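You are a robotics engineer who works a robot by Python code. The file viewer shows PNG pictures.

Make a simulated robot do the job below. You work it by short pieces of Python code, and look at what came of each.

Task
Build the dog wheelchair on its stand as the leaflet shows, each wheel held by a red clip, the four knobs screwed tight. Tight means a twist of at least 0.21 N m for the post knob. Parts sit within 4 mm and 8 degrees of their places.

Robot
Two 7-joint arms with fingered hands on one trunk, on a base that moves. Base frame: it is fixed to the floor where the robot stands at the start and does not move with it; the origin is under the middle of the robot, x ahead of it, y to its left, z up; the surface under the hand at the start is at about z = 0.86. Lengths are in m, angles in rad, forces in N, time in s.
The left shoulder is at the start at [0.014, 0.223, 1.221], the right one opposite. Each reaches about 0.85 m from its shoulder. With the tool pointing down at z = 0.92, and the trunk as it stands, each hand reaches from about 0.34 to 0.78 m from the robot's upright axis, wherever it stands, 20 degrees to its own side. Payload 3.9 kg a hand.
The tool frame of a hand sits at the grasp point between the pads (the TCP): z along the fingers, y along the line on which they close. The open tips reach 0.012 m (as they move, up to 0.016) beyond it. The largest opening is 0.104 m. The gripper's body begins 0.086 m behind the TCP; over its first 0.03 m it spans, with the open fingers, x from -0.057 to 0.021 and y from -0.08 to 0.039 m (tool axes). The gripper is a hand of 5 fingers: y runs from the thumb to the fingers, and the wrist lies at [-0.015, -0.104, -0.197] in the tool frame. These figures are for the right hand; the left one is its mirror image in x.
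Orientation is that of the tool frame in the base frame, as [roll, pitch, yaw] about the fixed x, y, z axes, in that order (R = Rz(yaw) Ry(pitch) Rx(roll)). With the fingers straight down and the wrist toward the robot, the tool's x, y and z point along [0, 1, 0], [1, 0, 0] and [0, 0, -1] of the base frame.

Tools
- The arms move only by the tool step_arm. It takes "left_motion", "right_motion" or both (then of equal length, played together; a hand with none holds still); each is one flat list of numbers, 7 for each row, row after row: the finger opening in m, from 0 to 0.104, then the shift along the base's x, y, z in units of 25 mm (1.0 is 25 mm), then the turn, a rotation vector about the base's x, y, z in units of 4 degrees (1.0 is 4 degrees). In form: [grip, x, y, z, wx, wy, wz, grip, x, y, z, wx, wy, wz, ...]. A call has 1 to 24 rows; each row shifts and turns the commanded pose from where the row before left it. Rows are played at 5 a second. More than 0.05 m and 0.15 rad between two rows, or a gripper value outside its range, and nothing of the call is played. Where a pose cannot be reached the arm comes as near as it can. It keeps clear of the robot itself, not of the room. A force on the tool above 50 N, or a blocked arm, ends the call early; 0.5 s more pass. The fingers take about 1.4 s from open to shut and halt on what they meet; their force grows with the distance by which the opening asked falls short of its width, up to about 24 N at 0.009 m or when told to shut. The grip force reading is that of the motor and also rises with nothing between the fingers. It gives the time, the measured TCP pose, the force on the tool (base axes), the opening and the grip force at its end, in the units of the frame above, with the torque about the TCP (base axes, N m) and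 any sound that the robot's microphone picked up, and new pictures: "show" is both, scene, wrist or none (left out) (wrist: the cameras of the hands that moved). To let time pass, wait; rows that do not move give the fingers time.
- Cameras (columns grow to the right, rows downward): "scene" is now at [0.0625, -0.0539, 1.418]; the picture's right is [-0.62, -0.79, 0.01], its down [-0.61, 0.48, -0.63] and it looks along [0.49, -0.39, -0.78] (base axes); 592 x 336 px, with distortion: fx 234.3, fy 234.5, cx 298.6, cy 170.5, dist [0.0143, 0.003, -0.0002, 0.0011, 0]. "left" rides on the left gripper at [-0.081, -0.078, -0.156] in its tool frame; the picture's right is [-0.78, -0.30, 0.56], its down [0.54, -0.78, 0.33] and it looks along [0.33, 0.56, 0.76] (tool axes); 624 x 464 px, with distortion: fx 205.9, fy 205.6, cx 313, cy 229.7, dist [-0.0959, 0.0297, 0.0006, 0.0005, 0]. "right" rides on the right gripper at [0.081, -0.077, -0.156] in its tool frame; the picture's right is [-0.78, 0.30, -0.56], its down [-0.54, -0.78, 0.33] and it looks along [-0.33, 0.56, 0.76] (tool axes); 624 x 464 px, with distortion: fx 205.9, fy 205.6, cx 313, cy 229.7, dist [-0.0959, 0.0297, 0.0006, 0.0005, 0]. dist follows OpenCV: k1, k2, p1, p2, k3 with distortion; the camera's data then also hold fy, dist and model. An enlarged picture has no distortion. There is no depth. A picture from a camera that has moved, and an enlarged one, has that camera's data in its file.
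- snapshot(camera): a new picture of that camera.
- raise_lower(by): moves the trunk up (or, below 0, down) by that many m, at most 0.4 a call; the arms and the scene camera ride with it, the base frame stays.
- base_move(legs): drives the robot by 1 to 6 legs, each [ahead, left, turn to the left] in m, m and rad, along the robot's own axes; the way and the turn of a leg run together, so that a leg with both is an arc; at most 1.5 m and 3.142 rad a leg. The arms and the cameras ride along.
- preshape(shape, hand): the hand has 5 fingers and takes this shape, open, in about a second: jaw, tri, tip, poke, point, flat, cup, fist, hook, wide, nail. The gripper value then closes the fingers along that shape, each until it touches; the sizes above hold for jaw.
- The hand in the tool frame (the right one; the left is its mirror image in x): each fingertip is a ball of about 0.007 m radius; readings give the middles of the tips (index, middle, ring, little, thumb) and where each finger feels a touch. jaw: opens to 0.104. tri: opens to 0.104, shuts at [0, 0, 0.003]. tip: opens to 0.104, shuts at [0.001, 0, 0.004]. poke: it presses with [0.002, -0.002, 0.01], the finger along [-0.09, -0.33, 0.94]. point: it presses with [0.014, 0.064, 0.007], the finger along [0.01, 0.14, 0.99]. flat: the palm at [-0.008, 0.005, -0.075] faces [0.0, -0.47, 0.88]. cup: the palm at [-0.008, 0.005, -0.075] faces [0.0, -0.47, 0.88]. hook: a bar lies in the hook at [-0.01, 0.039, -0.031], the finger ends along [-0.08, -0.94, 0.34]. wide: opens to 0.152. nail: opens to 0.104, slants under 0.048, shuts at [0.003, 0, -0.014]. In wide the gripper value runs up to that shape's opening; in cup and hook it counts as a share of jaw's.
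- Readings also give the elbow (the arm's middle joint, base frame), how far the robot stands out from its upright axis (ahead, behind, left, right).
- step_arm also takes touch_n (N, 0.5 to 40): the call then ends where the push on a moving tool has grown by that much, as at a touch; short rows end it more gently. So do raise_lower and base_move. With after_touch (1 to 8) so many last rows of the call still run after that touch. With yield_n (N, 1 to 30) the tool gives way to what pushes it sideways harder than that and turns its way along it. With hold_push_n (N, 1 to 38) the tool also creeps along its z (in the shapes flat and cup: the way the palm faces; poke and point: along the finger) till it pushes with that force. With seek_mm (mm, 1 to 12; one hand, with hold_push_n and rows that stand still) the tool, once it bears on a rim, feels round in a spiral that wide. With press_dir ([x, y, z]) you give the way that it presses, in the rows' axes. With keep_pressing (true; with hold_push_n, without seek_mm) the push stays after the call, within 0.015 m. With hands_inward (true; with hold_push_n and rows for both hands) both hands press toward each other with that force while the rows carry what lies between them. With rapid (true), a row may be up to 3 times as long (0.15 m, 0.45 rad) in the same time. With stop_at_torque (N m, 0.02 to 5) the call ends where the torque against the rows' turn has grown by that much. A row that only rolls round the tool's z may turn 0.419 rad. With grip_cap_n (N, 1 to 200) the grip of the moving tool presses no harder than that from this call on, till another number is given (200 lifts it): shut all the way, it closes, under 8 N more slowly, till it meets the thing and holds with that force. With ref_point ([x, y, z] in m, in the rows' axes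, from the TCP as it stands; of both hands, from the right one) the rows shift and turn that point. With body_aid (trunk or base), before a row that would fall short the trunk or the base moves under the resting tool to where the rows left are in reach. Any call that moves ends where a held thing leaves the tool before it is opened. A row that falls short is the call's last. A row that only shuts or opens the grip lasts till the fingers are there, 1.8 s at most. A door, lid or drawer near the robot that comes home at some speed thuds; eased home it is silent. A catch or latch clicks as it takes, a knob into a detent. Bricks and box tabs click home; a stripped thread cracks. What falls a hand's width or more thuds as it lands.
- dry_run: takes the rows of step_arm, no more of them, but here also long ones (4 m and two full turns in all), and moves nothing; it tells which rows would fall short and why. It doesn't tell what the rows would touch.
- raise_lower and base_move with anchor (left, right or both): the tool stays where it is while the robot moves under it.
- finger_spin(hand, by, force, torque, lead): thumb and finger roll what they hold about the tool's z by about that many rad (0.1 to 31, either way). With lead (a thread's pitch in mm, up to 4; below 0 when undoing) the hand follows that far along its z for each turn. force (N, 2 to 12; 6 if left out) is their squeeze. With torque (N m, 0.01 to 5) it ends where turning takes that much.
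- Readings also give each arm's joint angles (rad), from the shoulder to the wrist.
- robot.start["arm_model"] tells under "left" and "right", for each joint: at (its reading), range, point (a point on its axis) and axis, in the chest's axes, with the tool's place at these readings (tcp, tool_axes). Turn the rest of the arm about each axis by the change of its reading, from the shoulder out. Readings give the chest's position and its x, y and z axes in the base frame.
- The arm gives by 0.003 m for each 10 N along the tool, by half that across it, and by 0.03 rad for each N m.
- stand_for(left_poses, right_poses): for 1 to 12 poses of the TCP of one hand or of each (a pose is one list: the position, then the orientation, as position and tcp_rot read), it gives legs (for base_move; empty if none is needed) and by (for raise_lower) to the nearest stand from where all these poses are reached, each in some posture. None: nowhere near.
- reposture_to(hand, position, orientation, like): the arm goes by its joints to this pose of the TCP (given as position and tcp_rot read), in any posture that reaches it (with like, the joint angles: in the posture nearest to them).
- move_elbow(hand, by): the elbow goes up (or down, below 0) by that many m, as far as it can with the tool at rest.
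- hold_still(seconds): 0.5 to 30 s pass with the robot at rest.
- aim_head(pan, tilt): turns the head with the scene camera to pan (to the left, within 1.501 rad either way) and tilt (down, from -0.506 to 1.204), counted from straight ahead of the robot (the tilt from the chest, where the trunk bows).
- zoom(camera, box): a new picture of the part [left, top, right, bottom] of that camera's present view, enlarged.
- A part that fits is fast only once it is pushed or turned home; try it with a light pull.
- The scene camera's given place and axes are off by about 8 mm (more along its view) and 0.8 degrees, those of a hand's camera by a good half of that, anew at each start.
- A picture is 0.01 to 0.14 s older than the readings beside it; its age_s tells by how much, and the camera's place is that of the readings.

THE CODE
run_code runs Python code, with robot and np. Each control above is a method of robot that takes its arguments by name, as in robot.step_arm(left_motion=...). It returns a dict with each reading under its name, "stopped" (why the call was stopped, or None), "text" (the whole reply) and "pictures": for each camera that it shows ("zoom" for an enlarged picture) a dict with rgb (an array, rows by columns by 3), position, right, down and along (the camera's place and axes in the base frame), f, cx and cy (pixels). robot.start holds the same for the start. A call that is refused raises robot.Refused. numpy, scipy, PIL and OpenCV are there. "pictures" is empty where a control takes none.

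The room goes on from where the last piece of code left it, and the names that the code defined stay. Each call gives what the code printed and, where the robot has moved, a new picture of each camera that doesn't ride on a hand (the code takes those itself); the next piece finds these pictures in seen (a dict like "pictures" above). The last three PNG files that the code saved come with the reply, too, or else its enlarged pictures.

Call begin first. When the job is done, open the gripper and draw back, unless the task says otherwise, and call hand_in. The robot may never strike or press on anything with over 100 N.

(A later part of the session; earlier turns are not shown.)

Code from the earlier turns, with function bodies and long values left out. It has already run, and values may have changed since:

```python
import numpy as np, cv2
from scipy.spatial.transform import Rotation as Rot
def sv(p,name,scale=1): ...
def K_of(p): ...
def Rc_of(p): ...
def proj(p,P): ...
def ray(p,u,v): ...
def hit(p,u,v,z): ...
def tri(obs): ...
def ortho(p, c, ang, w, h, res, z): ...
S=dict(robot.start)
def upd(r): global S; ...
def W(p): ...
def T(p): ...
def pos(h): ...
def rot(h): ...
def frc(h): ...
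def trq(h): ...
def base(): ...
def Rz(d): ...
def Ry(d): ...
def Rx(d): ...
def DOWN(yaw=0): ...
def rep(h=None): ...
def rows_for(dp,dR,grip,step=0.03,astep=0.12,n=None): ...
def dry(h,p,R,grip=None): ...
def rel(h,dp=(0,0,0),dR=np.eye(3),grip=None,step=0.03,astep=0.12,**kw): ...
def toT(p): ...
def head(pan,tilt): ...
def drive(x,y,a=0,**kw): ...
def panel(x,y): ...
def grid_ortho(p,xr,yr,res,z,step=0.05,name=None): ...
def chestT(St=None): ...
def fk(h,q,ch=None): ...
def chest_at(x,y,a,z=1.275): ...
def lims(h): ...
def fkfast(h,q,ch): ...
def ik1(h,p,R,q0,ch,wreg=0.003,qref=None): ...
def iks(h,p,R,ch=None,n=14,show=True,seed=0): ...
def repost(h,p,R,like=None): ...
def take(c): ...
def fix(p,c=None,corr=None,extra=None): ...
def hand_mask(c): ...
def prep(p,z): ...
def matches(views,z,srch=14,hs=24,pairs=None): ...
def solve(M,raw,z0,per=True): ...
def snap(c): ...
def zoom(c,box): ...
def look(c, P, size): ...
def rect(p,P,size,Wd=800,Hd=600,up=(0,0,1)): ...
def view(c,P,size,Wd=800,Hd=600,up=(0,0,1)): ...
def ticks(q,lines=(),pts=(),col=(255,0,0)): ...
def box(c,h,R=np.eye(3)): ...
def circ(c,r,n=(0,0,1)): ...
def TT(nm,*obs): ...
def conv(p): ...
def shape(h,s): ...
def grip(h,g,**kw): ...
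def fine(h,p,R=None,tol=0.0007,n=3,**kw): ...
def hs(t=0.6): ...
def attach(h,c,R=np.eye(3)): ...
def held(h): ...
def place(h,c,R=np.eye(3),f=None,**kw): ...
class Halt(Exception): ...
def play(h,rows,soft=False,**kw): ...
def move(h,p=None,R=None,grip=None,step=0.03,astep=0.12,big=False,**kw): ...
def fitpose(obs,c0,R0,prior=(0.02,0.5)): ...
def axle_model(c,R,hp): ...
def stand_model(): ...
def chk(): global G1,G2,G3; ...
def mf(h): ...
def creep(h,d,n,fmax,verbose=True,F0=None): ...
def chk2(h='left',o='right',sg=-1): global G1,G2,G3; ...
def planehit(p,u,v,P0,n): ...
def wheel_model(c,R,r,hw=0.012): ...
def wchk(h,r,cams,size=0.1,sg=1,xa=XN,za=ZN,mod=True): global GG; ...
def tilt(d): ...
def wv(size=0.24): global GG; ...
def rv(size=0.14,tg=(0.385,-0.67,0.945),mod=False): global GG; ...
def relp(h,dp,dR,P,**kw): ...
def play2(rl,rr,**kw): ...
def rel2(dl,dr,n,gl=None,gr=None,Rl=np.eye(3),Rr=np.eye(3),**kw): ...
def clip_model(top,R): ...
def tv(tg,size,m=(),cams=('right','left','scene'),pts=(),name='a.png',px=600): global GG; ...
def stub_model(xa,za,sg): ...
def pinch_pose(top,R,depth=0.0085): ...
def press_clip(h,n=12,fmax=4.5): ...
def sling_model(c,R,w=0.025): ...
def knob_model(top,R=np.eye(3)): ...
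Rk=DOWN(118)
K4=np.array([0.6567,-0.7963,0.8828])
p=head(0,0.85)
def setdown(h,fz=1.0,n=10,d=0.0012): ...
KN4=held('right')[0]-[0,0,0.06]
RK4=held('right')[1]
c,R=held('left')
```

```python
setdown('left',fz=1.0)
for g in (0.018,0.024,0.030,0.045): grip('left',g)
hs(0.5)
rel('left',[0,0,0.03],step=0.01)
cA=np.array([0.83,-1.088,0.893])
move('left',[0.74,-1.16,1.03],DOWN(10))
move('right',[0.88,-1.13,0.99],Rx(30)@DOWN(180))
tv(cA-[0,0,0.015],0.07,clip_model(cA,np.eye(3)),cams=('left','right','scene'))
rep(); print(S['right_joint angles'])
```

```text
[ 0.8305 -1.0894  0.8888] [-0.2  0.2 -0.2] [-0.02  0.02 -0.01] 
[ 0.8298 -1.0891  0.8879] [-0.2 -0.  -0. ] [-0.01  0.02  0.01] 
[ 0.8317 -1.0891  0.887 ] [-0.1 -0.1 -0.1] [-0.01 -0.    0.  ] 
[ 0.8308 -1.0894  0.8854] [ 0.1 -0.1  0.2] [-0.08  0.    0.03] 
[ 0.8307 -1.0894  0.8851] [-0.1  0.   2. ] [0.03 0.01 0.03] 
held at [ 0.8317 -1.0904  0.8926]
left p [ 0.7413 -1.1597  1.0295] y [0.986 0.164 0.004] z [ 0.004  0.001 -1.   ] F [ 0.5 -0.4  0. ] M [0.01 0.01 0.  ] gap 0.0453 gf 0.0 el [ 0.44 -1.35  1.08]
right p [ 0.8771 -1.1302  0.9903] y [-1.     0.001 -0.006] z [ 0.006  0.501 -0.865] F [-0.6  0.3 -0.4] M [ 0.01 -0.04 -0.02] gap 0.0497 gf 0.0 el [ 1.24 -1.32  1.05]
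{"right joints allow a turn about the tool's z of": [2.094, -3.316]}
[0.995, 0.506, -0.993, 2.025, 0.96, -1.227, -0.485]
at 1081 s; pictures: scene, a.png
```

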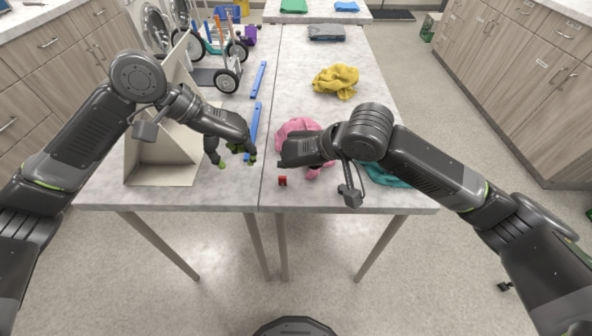

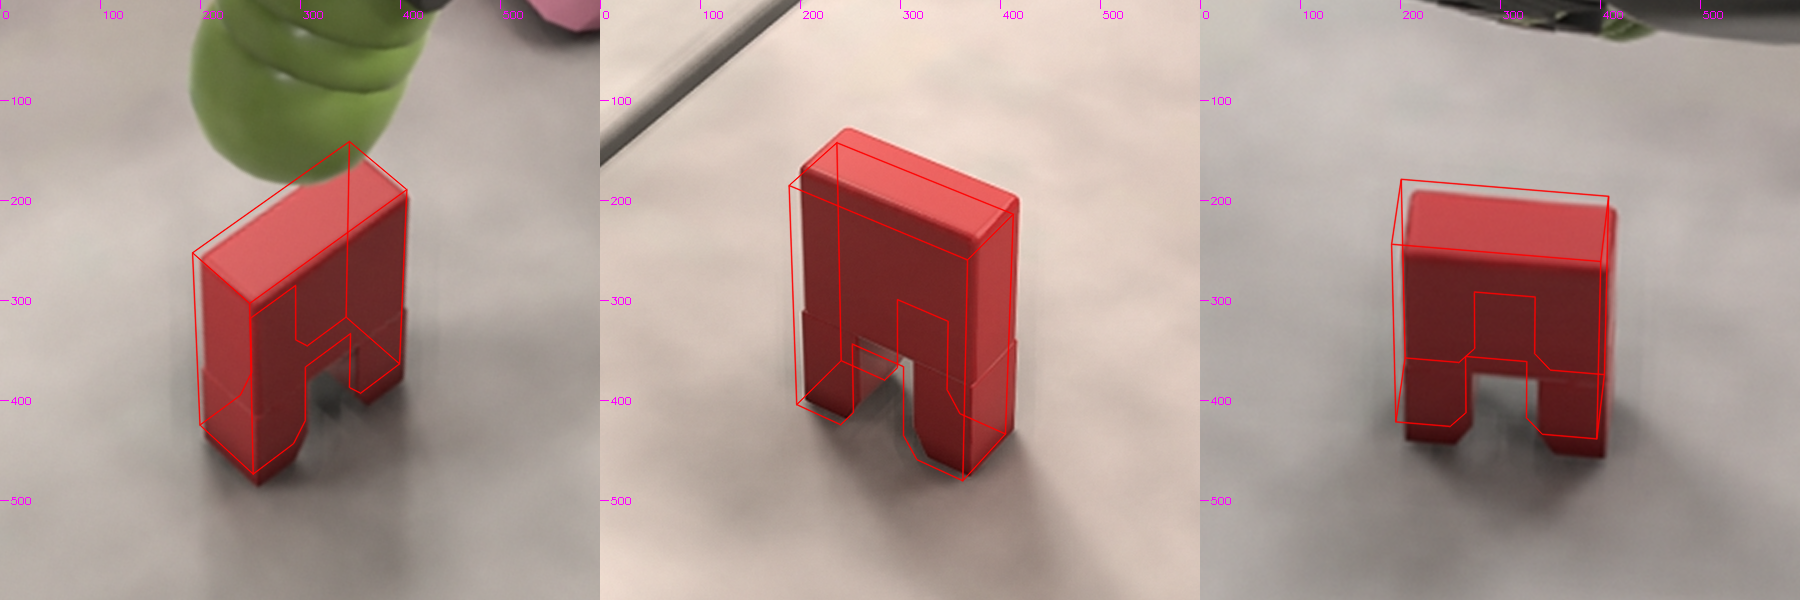

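```python
move('left',[0.66,-1.22,1.12],DOWN(20))
cA=np.array([0.831,-1.0875,0.893]); RGA=Rx(30)@DOWN(180)
pA=pinch_pose(cA,RGA)
move('right',pA+[0,0,0.04],RGA,grip=0.044)
fine('right',pA,RGA,step=0.012)
tips=[pos('right')+rot('right')@np.array(S['right_fingertips'][i]) for i in(0,4)]; print(np.round(tips,4))
tv(cA-[0,0,0.012],0.085,clip_model(cA,np.eye(3)),cams=('right','left','scene'),pts=tips); rep('right')
```

```text
[[ 0.8018 -1.0871  0.8833]
 [ 0.8606 -1.0873  0.8837]]
right p [ 0.8304 -1.0887  0.8866] y [-1.     0.002  0.002] z [-0.001  0.502 -0.865] F [-0.1 -1.   0.6] M [ 0.01 -0.04  0.  ] gap 0.0448 gf 0.1 el [ 1.2  -1.32  1.01]
{"right joints allow a turn about the tool's z of": [1.571, -3.142]}
at 1086 s; pictures: scene, a.png
```

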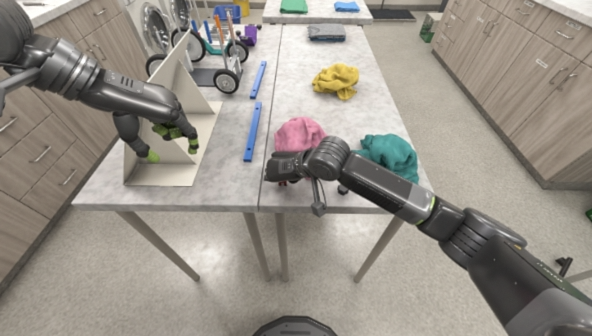

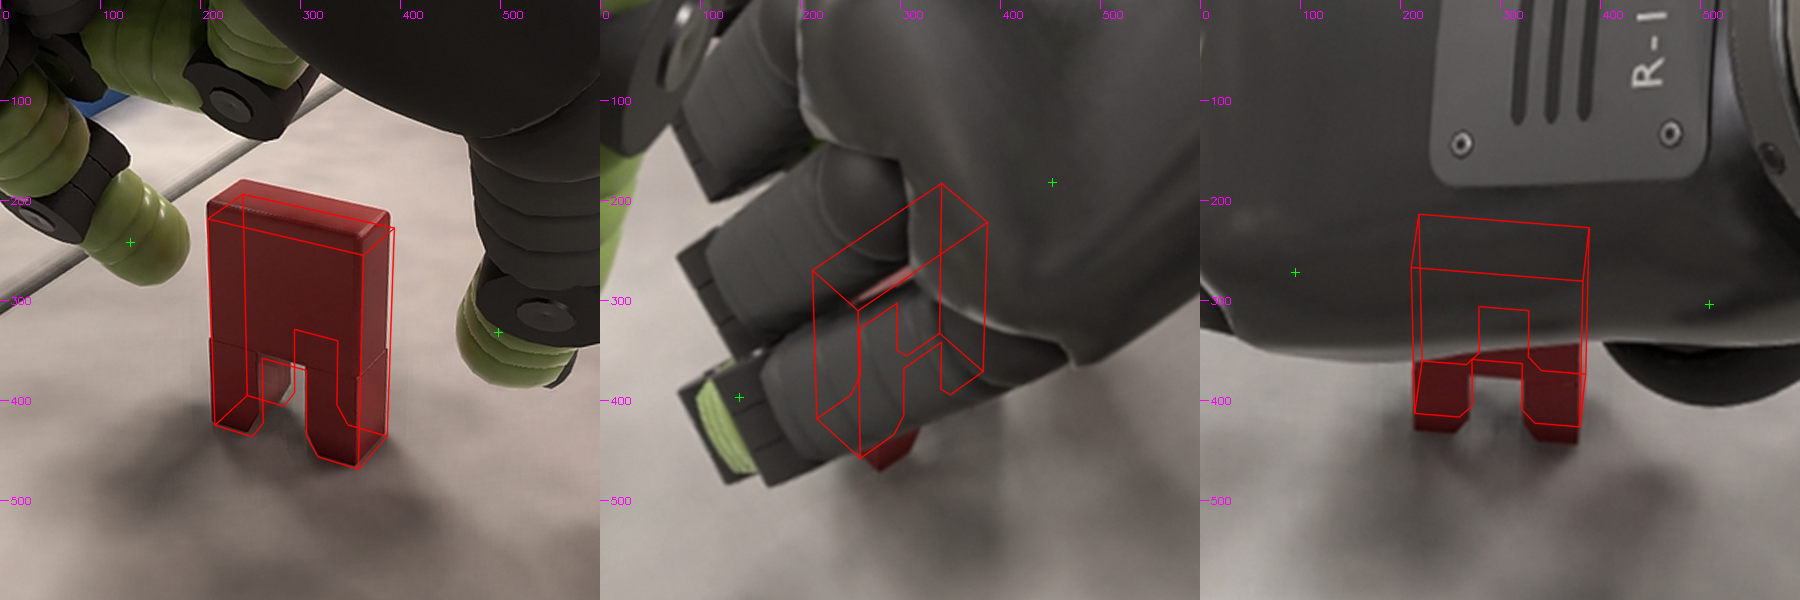

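```python
a1=TT('right foot',(GG[0],358,467),(GG[2],378,443))
a2=TT('left foot',(GG[0],215,425),(GG[2],215,430))
print(hit(GG[0],358,467,0.859),hit(GG[2],378,443,0.859))
print(planehit(GG[0],362,238,[0,-1.0923,0],[0,1,0]))
```

```text
right foot [ 0.8438 -1.0959  0.8612] [7.1 6.9]
left foot [ 0.8201 -1.0953  0.8604] [6.6 6.8]
[ 0.84282157 -1.09191699  0.859     ] [ 0.84309126 -1.09528403  0.859     ]
[ 0.84280179 -1.0923      0.89539905]
at 1086 s; pictures: none, as the robot has not moved
```

```python
rel('right',[0,-0.0007,0.0005])
grip('right',0.028); grip('right',0.010); hs(0.5); rep('right')
attach('right',[0.831,-1.088,0.8935],np.eye(3))
rel('right',[0,0,0.03],step=0.008)
move('right',[0.92,-1.15,1.06],RGA)
move('left',[0.72,-1.22,1.10],DOWN(30))
c,R=held('right'); tv(c-[0,0,0.015],0.08,clip_model(c,R),cams=('right','left','scene')); rep()
```

```text
right p [ 0.8333 -1.0891  0.8875] y [-1.    -0.009  0.001] z [-0.006  0.501 -0.865] F [ 0.1 -0.6  0.3] M [-0.01  0.01  0.02] gap 0.0203 gf 24.4 el [ 1.2  -1.32  1.01]
{'left_mean force': [-0.02, -0.32, -0.15], 'right_mean force': [0.12, 0.04, 0.5], 'right_touch': [[-0.0004, 0.0127, 0.0023], None, None, None, [-0.0001, -0.0114, 0.0018]]}
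left p [ 0.72   -1.2203  1.1009] y [0.862 0.507 0.003] z [ 0.004 -0.001 -1.   ] F [-0.2 -0.2 -0.1] M [0.01 0.01 0.  ] gap 0.0452 gf 0.1 el [ 0.4  -1.37  1.12]
right p [ 0.9197 -1.1503  1.0592] y [-1.     0.002  0.001] z [-0.     0.495 -0.869] F [-0.7  0.5  0.2] M [ 0.02  0.01 -0.03] gap 0.0203 gf 24.0 el [ 1.27 -1.32  1.09]
{'right_touch': [[-0.0002, 0.0127, 0.0031], None, None, None, [-0.0001, -0.0108, 0.0014]], "left joints allow a turn about the tool's z of": [3.142, -3.142]}
at 1093 s; pictures: scene, a.png
```

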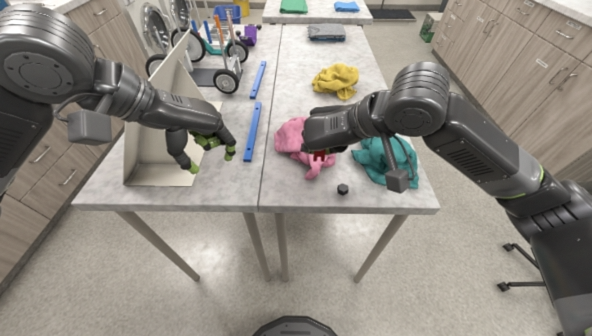

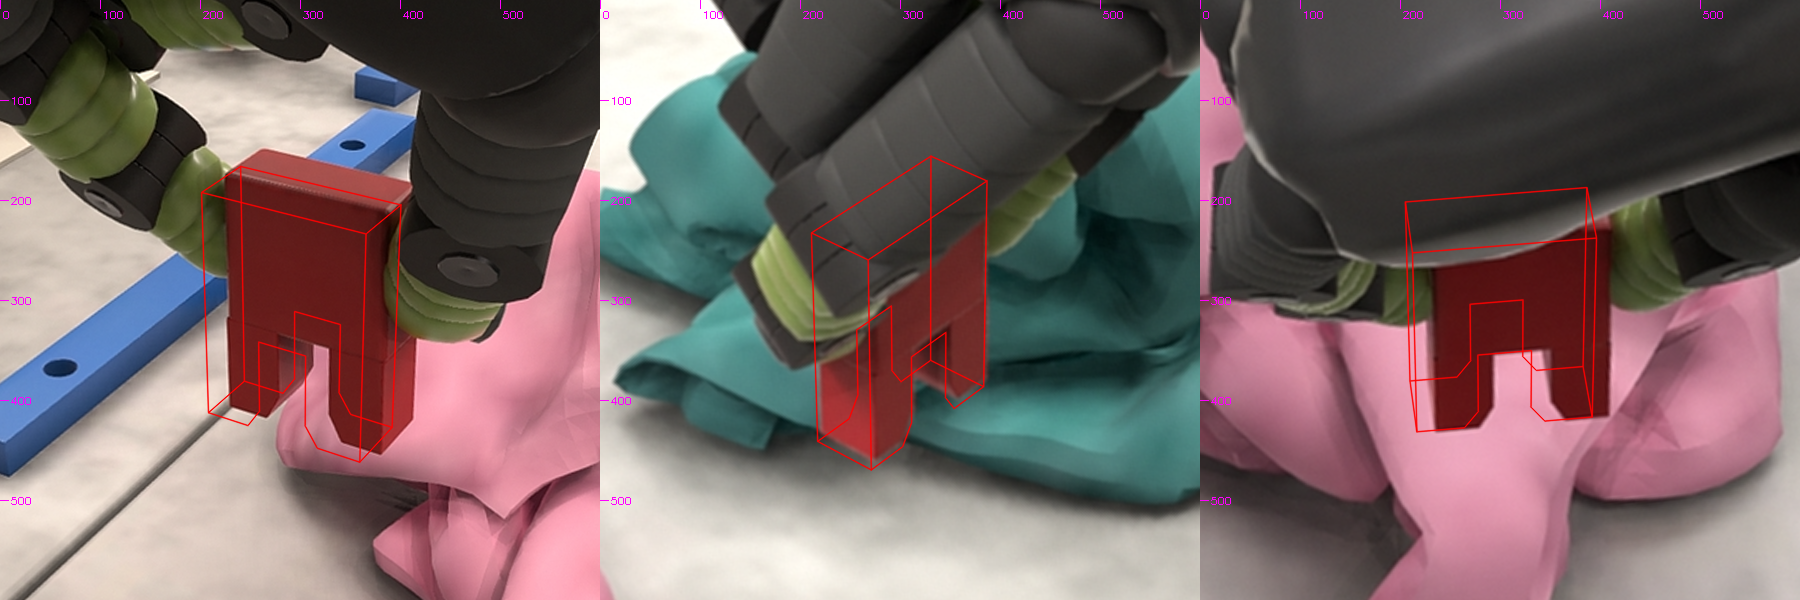

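```python
LFB=(-0.012,-0.0048,-0.034);RFB=(0.012,-0.0048,-0.034);RBB=(0.012,0.0048,-0.034);LBB=(-0.012,0.0048,-0.034)
obs=[(GG[0],LFB,(231,405)),(GG[0],RFB,(380,454)),(GG[0],RBB,(413,418)),(GG[0],(-0.012,-0.0048,0.001),(225,175)),(GG[0],(-0.012,0.0048,0.001),(260,147)),
(GG[1],LFB,(274,459)),(GG[1],RFB,(386,384)),(GG[1],LBB,(222,433)),(GG[2],LFB,(237,430)),(GG[2],RFB,(409,416))]
print(c); c2,R2=fitpose(obs,c,R,prior=(0.02,0.05))
attach('right',c2,R2)
move('right',[1.17,-1.22,1.10],Rx(30)@DOWN(160))
print(S['right_joint angles'])
print(KN4, Rot.from_matrix(RK4).as_euler('xyz',degrees=True))
move('left',[0.95,-1.13,1.0],DOWN(0),grip=0.05)
move('left',[0.999,-1.111,0.93],DOWN(0))
tv(KN4,0.08,knob_model(KN4,RK4),cams=('left','right','scene')); rep(); print(S['left_joint angles'])
```

```text
[ 0.91739101 -1.14913784  1.06519236]
fit c [ 0.9196 -1.1472  1.0656] euler [-1.83  0.12 -0.48] res mm [1.1 0.8 1.2 0.6 1.2 0.5 1.5 0.6 1.4 1.3]
[0.764, 1.81, -0.67, 2.307, 2.053, -0.611, -0.986]
[ 0.99983342 -1.11038712  0.8809995 ] [ 0.55719656 -0.14098307 57.81631413]
left p [ 0.9994 -1.1116  0.9289] y [ 1.    -0.002 -0.002] z [-0.002 -0.001 -1.   ] F [0.6 0.2 0.4] M [-0.03  0.01  0.01] gap 0.0498 gf 0.0 el [ 0.66 -1.27  1.06]
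right p [ 1.1702 -1.2192  1.0985] y [-0.941  0.294  0.168] z [ 0.002  0.5   -0.866] F [-0.  -0.2 -0.5] M [0.   0.   0.01] gap 0.02 gf 23.7 el [ 1.42 -1.6   1.27]
{'right_touch': [[-0.0002, 0.0124, 0.0025], None, None, None, [0.0, -0.0112, 0.0023]], "left joints allow a turn about the tool's z of": [0.873, -2.618]}
[1.082, 0.045, -1.04, 1.257, 1.265, -1.285, -0.588]
at 1100 s; pictures: scene, a.png
```

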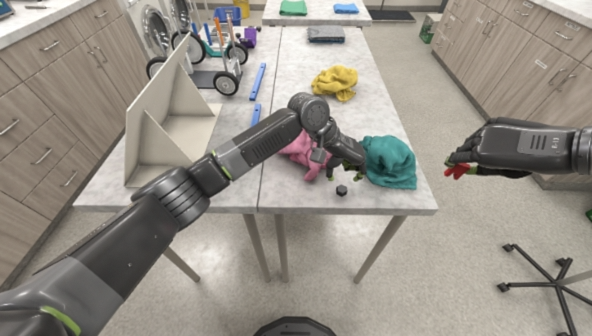

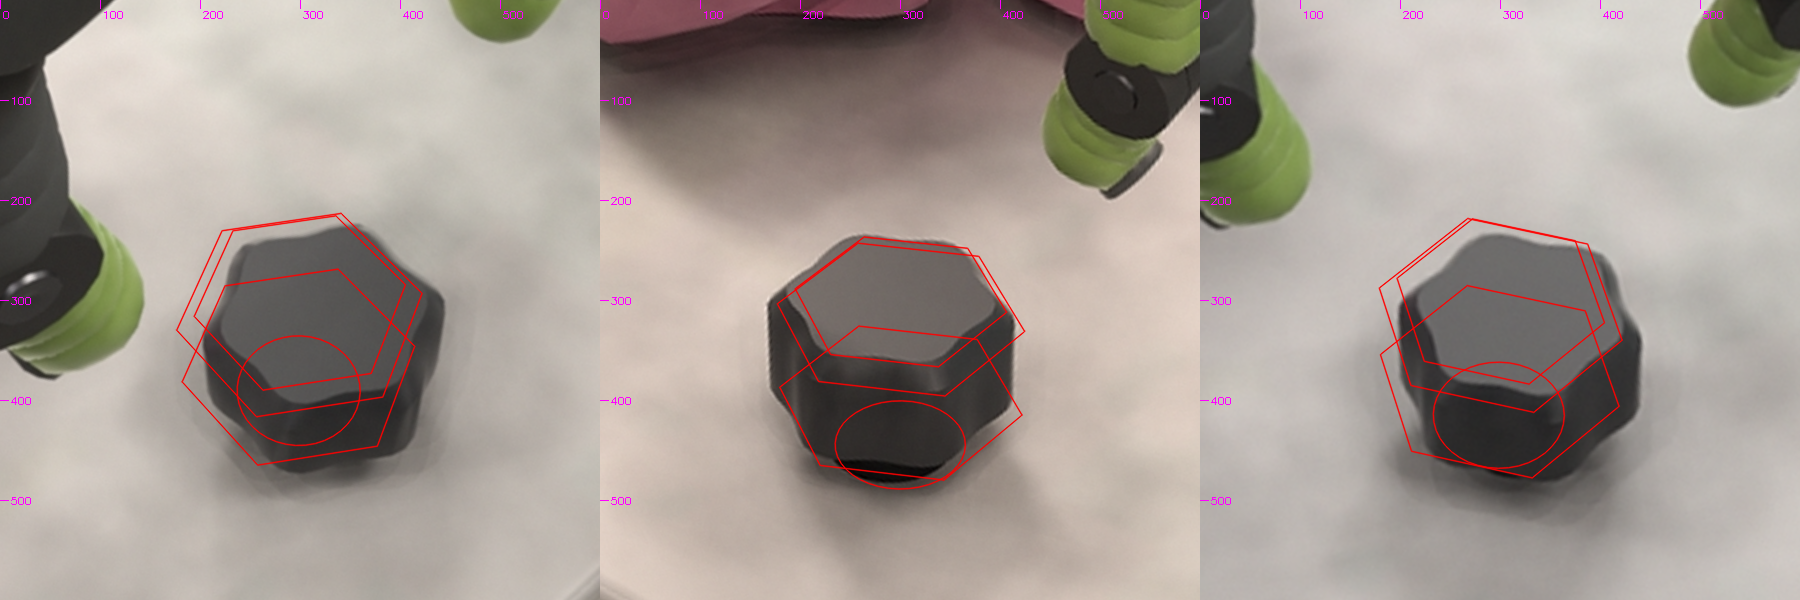

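```python
k=hit(GG[0],323,315,0.8828); print(k)
fine('left',k+[0,0,-0.005],DOWN(-2),step=0.015)
grip('left',0.016); hs(0.5); rep('left')
attach('left',k,Rz(-2))
rel('left',[0,0,0.04],step=0.012)
move('left',[0.85,-1.20,1.08],DOWN(10))
move('left',[0.68,-1.22,1.18],DOWN(20))
move('right',[0.97,-1.13,1.06],RGA)
rep(); print(S['right_joint angles'],S['left_joint angles'])
c,R=held('left'); tv(c,0.08,knob_model(c,R),cams=('left','scene'))
```

```text
[ 0.99982848 -1.11488387  0.8828    ]
left p [ 0.9994 -1.1145  0.8762] y [ 0.999 -0.034  0.006] z [ 0.006  0.008 -1.   ] F [ 0.5  0.5 -0.3] M [-0.03 -0.02 -0.01] gap 0.0136 gf 0.1 el [ 0.66 -1.29  1.04]
{'left_mean force': [0.03, 0.06, 0.02], 'right_mean force': [-0.41, 0.18, -0.24], 'right_touch': [[-0.0001, 0.0132, 0.0028], None, None, None, [0.0004, -0.0104, 0.0022]]}
left p [ 0.9989 -1.1159  0.8766] y [ 0.999 -0.034  0.006] z [ 0.006  0.008 -1.   ] F [0.2 1.1 0.8] M [-0.    0.01  0.03] gap 0.0174 gf 0.1 el [ 0.66 -1.29  1.04]
STOPPED: stopped in row 1 (left hand): the held thing left the tool; the commanded pose is now the measured one
{'right_touch': [[-0.0002, 0.0128, 0.0032], None, None, None, [0.0001, -0.0111, 0.0018]], "left joints allow a turn about the tool's z of": [0.873, -2.094], 'stopped in row 1 (left hand)': 'the held thing left the tool; the commanded pose is now the measured one'}
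Traceback (most recent call last):
  File "code146", line 5, in <module>
    rel('left',[0,0,0.04],step=0.012)
    ~~~^^^^^^^^^^^^^^^^^^^^^^^^^^^^^^
  File "code6", line 52, in rel
    r=play(h,rows_for(np.array(dp,float),dR,GRIP[h],step,astep),**kw)
  File "code39", line 10, in play
    if not soft and not any(k in kw for k in('touch_n','stop_at_torque','seek_mm')): rep(h); raise Halt(r['stopped'])
                                                                                             ^^^^^^^^^^^^^^^^^^^^^^^^
Halt: stopped in row 1 (left hand): the held thing left the tool; the commanded pose is now the measured one
at 1105 s; pictures: scene
```

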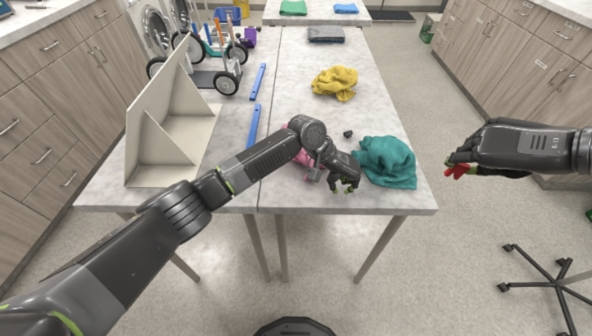

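```python
grip('left',0.05)
rel('left',[0,0,0.10])
p=snap('scene'); k=hit(p,348,133,0.872); print(k)
tv(k,0.15,cams=('left','right','scene'),pts=[k]); rep()
```

```text
[ 1.05181027 -0.86678214  0.872     ]
left p [ 0.9995 -1.1162  0.9774] y [ 0.999 -0.034  0.006] z [ 0.006  0.009 -1.   ] F [ 0.5  0.7 -0.3] M [-0.03  0.02 -0.01] gap 0.0493 gf 0.0 el [ 0.65 -1.26  1.08]
right p [ 1.1704 -1.2193  1.0984] y [-0.94   0.295  0.169] z [ 0.001  0.499 -0.866] F [-0.6  0.3  0.3] M [-0.02 -0.01  0.  ] gap 0.02 gf 23.7 el [ 1.42 -1.6   1.27]
{'right_touch': [[0.0005, 0.013, 0.0027], None, None, None, [0.0006, -0.011, 0.0018]], "left joints allow a turn about the tool's z of": [1.047, -2.618]}
at 1107 s; pictures: scene, a.png
```

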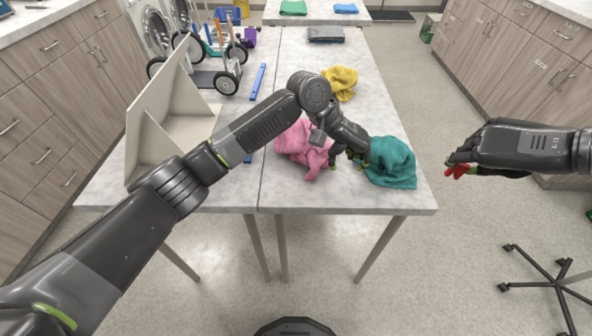

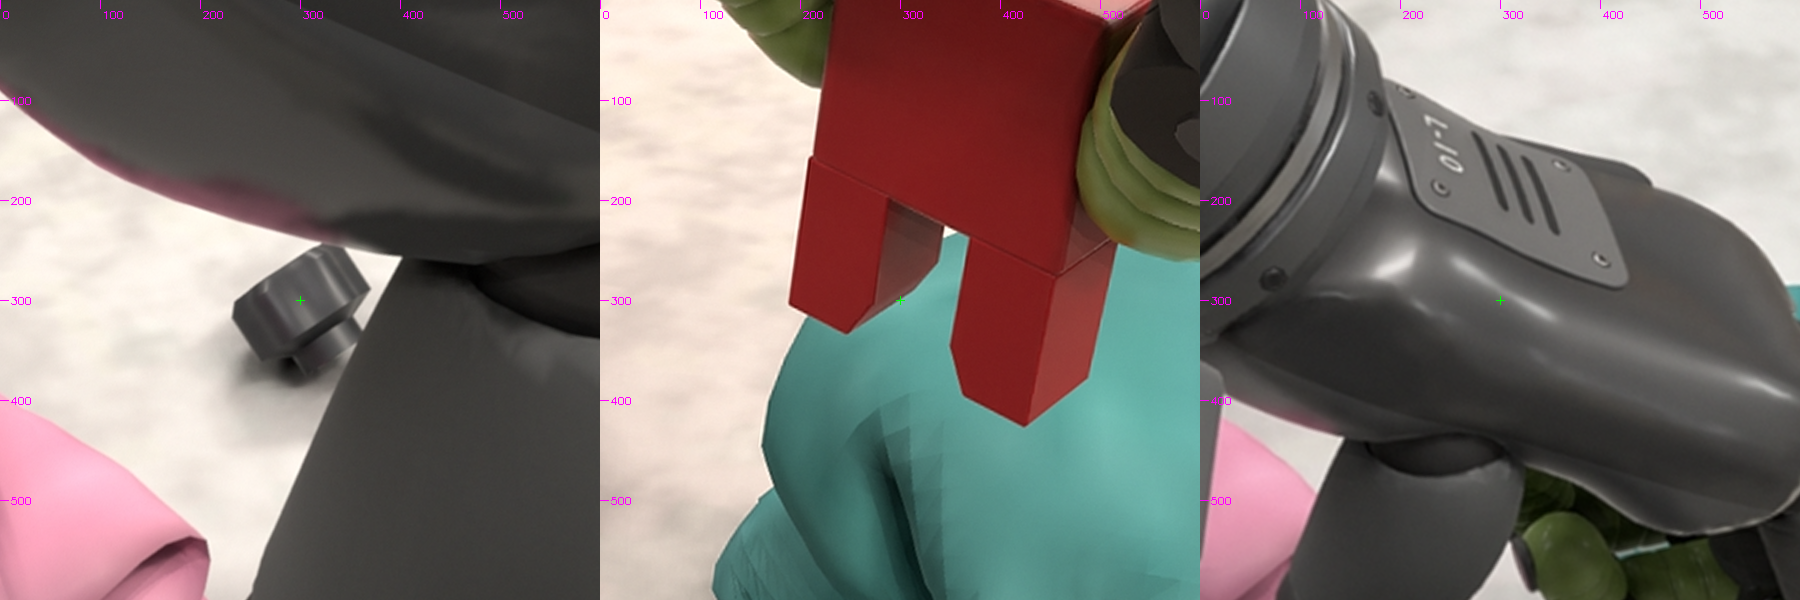

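```python
move('left',[0.90,-1.0,1.08],DOWN(10))
tv(k,0.08,cams=('left','scene'),pts=[k],px=700)
grid_ortho(view('scene',k,0.6,1000,1000),(0.85,1.27),(-1.1,-0.65),0.0005,0.865,0.05,'b.png'); rep()
```

```text
left p [ 0.899  -0.9986  1.0803] y [0.986 0.169 0.004] z [ 0.005 -0.005 -1.   ] F [-1.3  1.  -0.2] M [ 0.02 -0.02  0.  ] gap 0.0493 gf 0.1 el [ 0.64 -1.24  1.17]
right p [ 1.1703 -1.2187  1.0982] y [-0.94   0.295  0.169] z [ 0.001  0.499 -0.866] F [ 0.2 -1.1  0.4] M [ 0.01 -0.02 -0.04] gap 0.02 gf 24.1 el [ 1.42 -1.6   1.27]
{'right_touch': [[-0.0006, 0.0135, 0.0034], None, None, None, [0.0003, -0.0111, 0.0022]], "left joints allow a turn about the tool's z of": [0.349, -2.618]}
at 1109 s; pictures: scene, a.png, b.png
```

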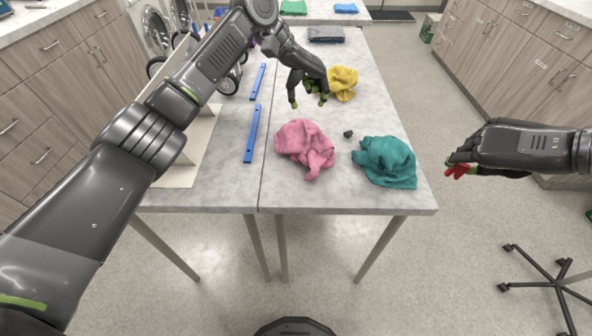

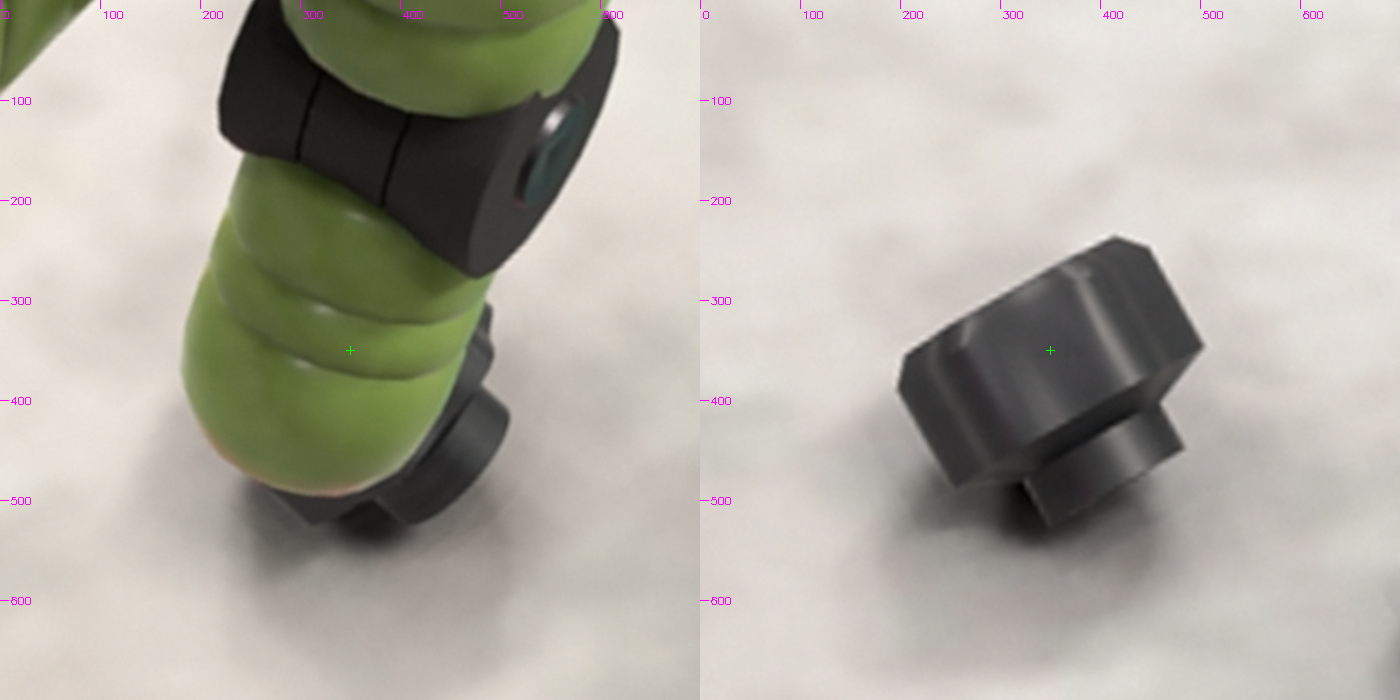

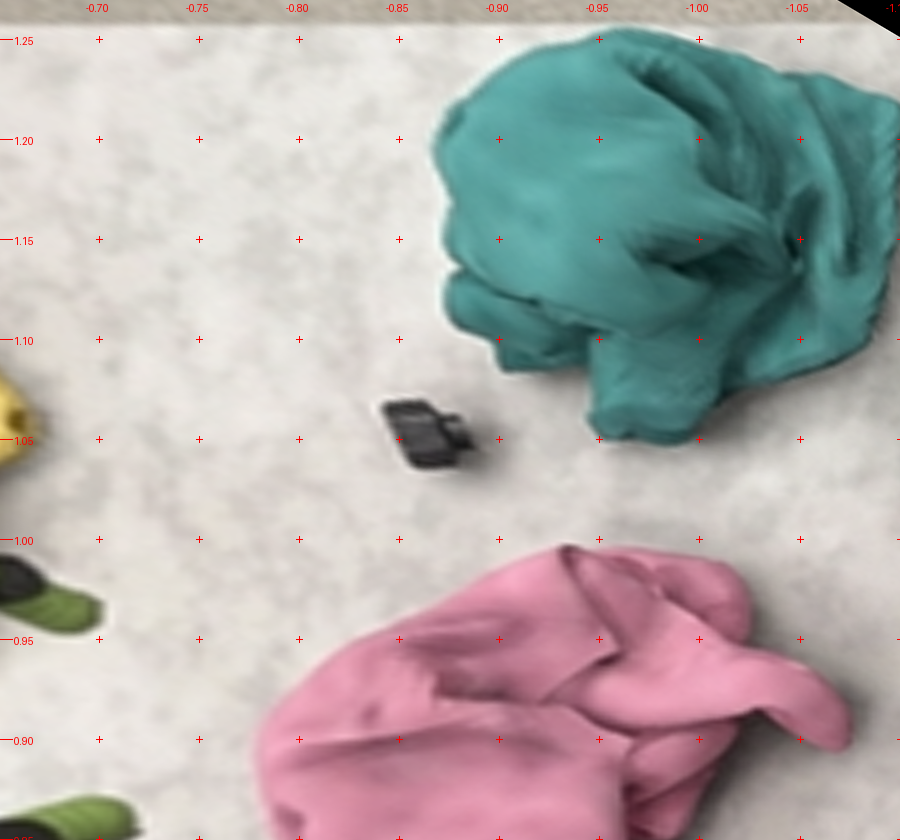

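```python
move('left',[0.72,-1.15,1.10],DOWN(20))
move('right',[1.02,-1.15,1.10],RGA)
print(S['right_joint angles'])
drive(1.007,-1.43,90)
shape('left','poke')
move('left',[1.02,-0.87,0.98],DOWN(60))
rep(); print(S['left_joint angles'],S['left_fingertips'])
tv(k,0.08,cams=('left','right','scene'),pts=[k])
```

```text
[1.089, 0.887, -0.688, 2.142, 1.463, -1.333, -0.665]
base [ 1.004 -1.433  1.57 ] None
left p [ 1.0197 -0.8706  0.9802] y [0.503 0.864 0.002] z [-0.002  0.003 -1.   ] F [0.1 0.7 0.4] M [-0.01 -0.01 -0.02] gap 0.0002 gf 0.0 el [ 0.73 -1.12  1.07]
right p [ 1.1523 -0.9995  1.0988] y [-1.    -0.008 -0.004] z [-0.     0.498 -0.867] F [-0.2  0.6 -0.8] M [-0.02 -0.02 -0.03] gap 0.02 gf 24.2 el [ 1.48 -1.22  1.12]
{'right_touch': [[-0.0003, 0.0128, 0.0031], None, None, None, [0.0008, -0.0113, 0.0012]], "left joints allow a turn about the tool's z of": [1.571, -2.094]}
[1.117, 0.23, -0.962, 1.489, 0.738, -1.384, 0.443] [[-0.0012, 0.0005, 0.0031], [0.0094, -0.0048, -0.047], [0.0251, -0.0071, -0.0565], [0.0376, -0.0081, -0.0617], [-0.0064, -0.0031, -0.0409]]
at 1119 s; pictures: scene, a.png
```

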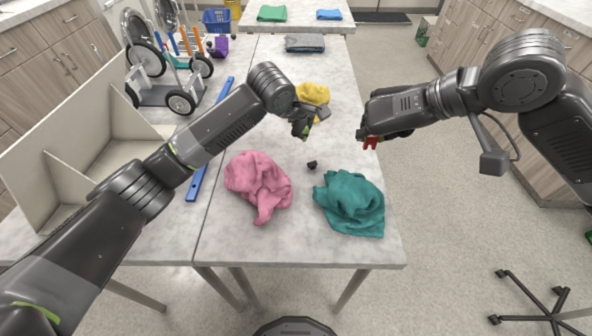

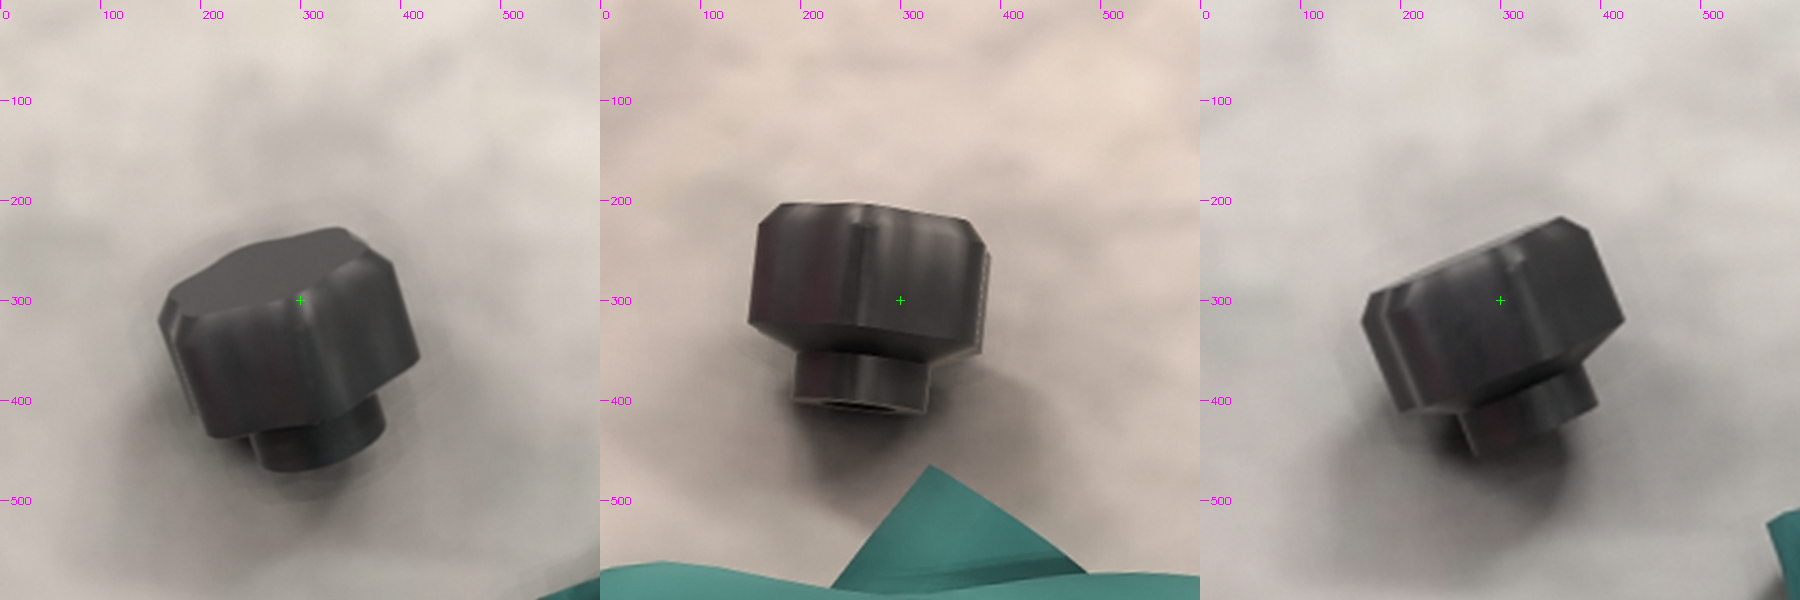

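```python
tp=TT('top',(GG[0],266,272),(GG[1],275,207),(GG[2],268,254))
bt=TT('bot',(GG[0],325,440),(GG[1],260,405),(GG[2],338,430))
ax=(tp-bt); print(np.linalg.norm(ax)); ax/=np.linalg.norm(ax); print(ax, np.degrees(np.arccos(ax[2])), np.degrees(np.arctan2(ax[1],ax[0])))
u=np.array([ax[0],ax[1],0]);u/=np.linalg.norm(u)
up=np.cross(np.cross(ax,[0,0,1]),ax); up/=np.linalg.norm(up)
bc=tp+up*0.007+ax*0.007; print('ball at contact',bc)
Rp=DOWN(60); off=Rp@np.array([-0.0012,0.0005,0.0031])
move('left',bc+u*0.015+[0,0,0.03]-off,Rp)
fine('left',bc+u*0.008-off,Rp,step=0.012)
tv(k,0.09,cams=('left','right','scene'),pts=[bc,tp]); rep('left')
```

```text
top [ 1.0476 -0.8685  0.8856] [ 4.  15.5 11.7]
bot [ 1.0556 -0.8842  0.867 ] [ 3.6 12.3  9.4]
0.025614589287888442
[-0.31115928  0.61160319  0.72740734] 43.33051955841115 116.96517429276349
ball at contact [ 1.04777962 -0.86877655  0.8955436 ]
left p [ 1.0423 -0.862   0.8992] y [ 0.503  0.865 -0.004] z [ 0.002 -0.005 -1.   ] F [ 0.6  0.8 -0.1] M [ 0.02 -0.02 -0.01] gap 0.0002 gf 0.1 el [ 0.75 -1.14  1.04]
{'right_touch': [[0.0002, 0.0133, 0.0026], None, None, None, [0.0001, -0.0107, 0.0023]], "left joints allow a turn about the tool's z of": [1.222, -1.571]}
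at 1122 s; pictures: scene, a.png
```

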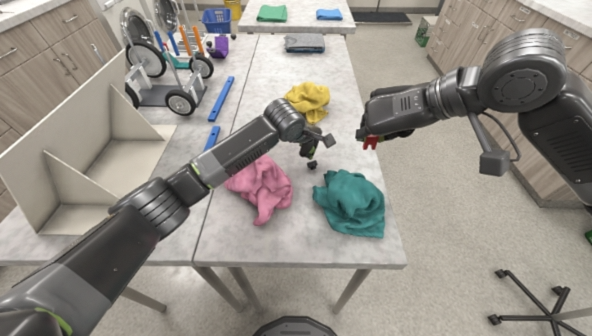

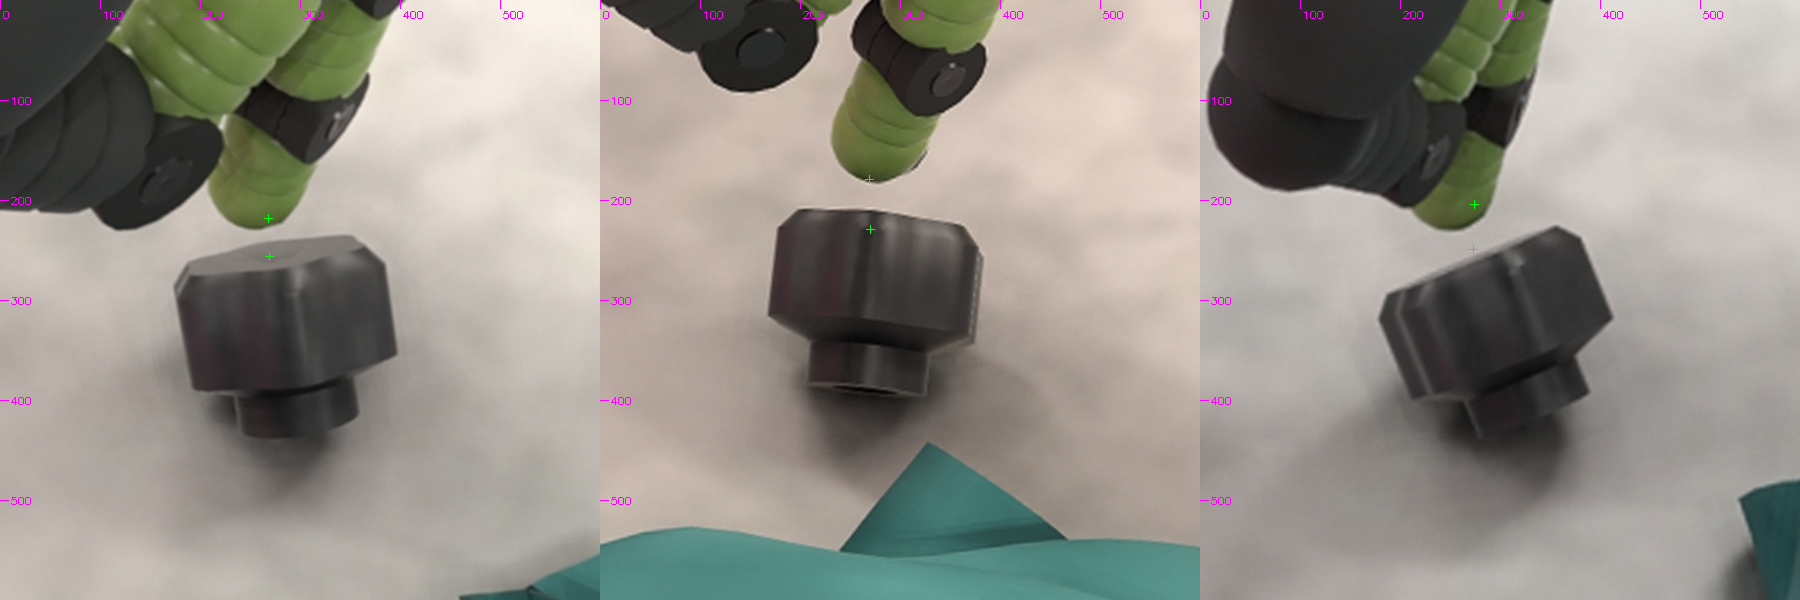

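```python
rel('left',[0.0008,0,-0.0025])
creep('left',-u*0.005,4,2.0)
tv(k,0.09,cams=('left','right','scene')); rep('left')
```

```text
[ 1.0442 -0.8659  0.8971] [-0.  -0.3  0.2] [ 0.01 -0.02  0.01] 
[ 1.0465 -0.8706  0.8978] [0.1 0.7 0.9] [-0.02 -0.02  0.01] 
[ 1.0506 -0.8756  0.8969] [-0.1  0.   2.6] [ 0.01 -0.02  0.03] 
[ 1.0518 -0.8805  0.8966] [ 0.2 -0.5  0.2] [-0.   -0.02 -0.03] 
left p [ 1.0518 -0.8805  0.8966] y [ 0.503  0.865 -0.004] z [ 0.002 -0.005 -1.   ] F [ 0.4 -0.1 -0.5] M [-0.   -0.02 -0.03] gap 0.0002 gf 0.2 el [ 0.75 -1.14  1.03]
{'left_mean force': [-0.02, -0.52, 0.2], 'right_mean force': [-0.33, 0.11, -0.05], 'right_touch': [[-0.0003, 0.0131, 0.0023], None, None, None, [0.001, -0.0111, 0.0015]], "left joints allow a turn about the tool's z of": [1.396, -0.873]}
at 1127 s; pictures: scene, a.png
```

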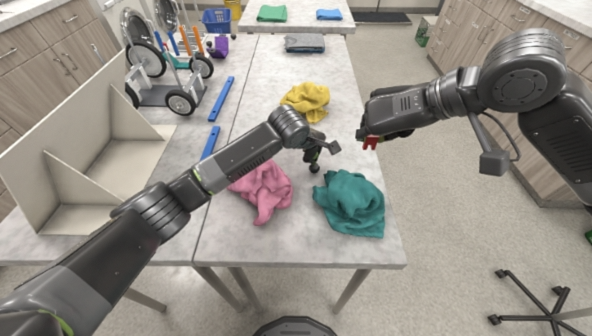

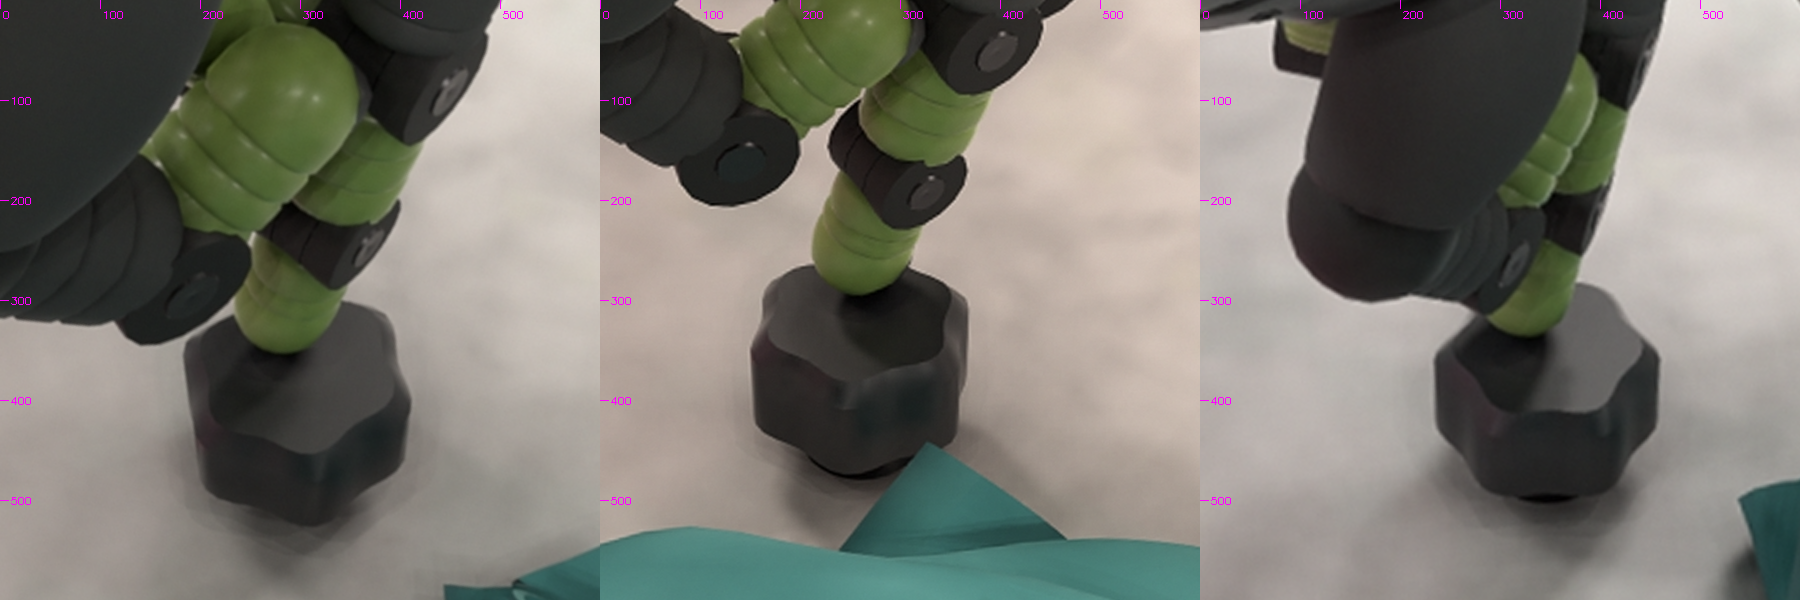

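```python
rel('left',[0,0,0.05])
shape('left','tri'); grip('left',0.05)
k=(hit(GG[0],302,385,0.8828)+hit(GG[2],347,350,0.8828))/2; print(hit(GG[0],302,385,0.8828),hit(GG[1],256,320,0.8828),hit(GG[2],347,350,0.8828))
Rk=DOWN(85)
fine('left',k+[0,0,0.022],Rk)
tips=[pos('left')+rot('left')@np.array(S['left_fingertips'][i]) for i in(0,1,4)]; print(np.round(tips,4))
tv(k,0.09,knob_model(k,Rz(85)),cams=('left','right','scene'),pts=tips)
```

```text
[ 1.05793278 -0.88759909  0.8828    ] [ 1.05505906 -0.88345222  0.8828    ] [ 1.05689464 -0.88681173  0.8828    ]
[[ 1.0686 -0.8567  0.9   ]
 [ 1.052  -0.8552  0.9004]
 [ 1.0539 -0.9198  0.9007]]
at 1133 s; pictures: scene, a.png
```

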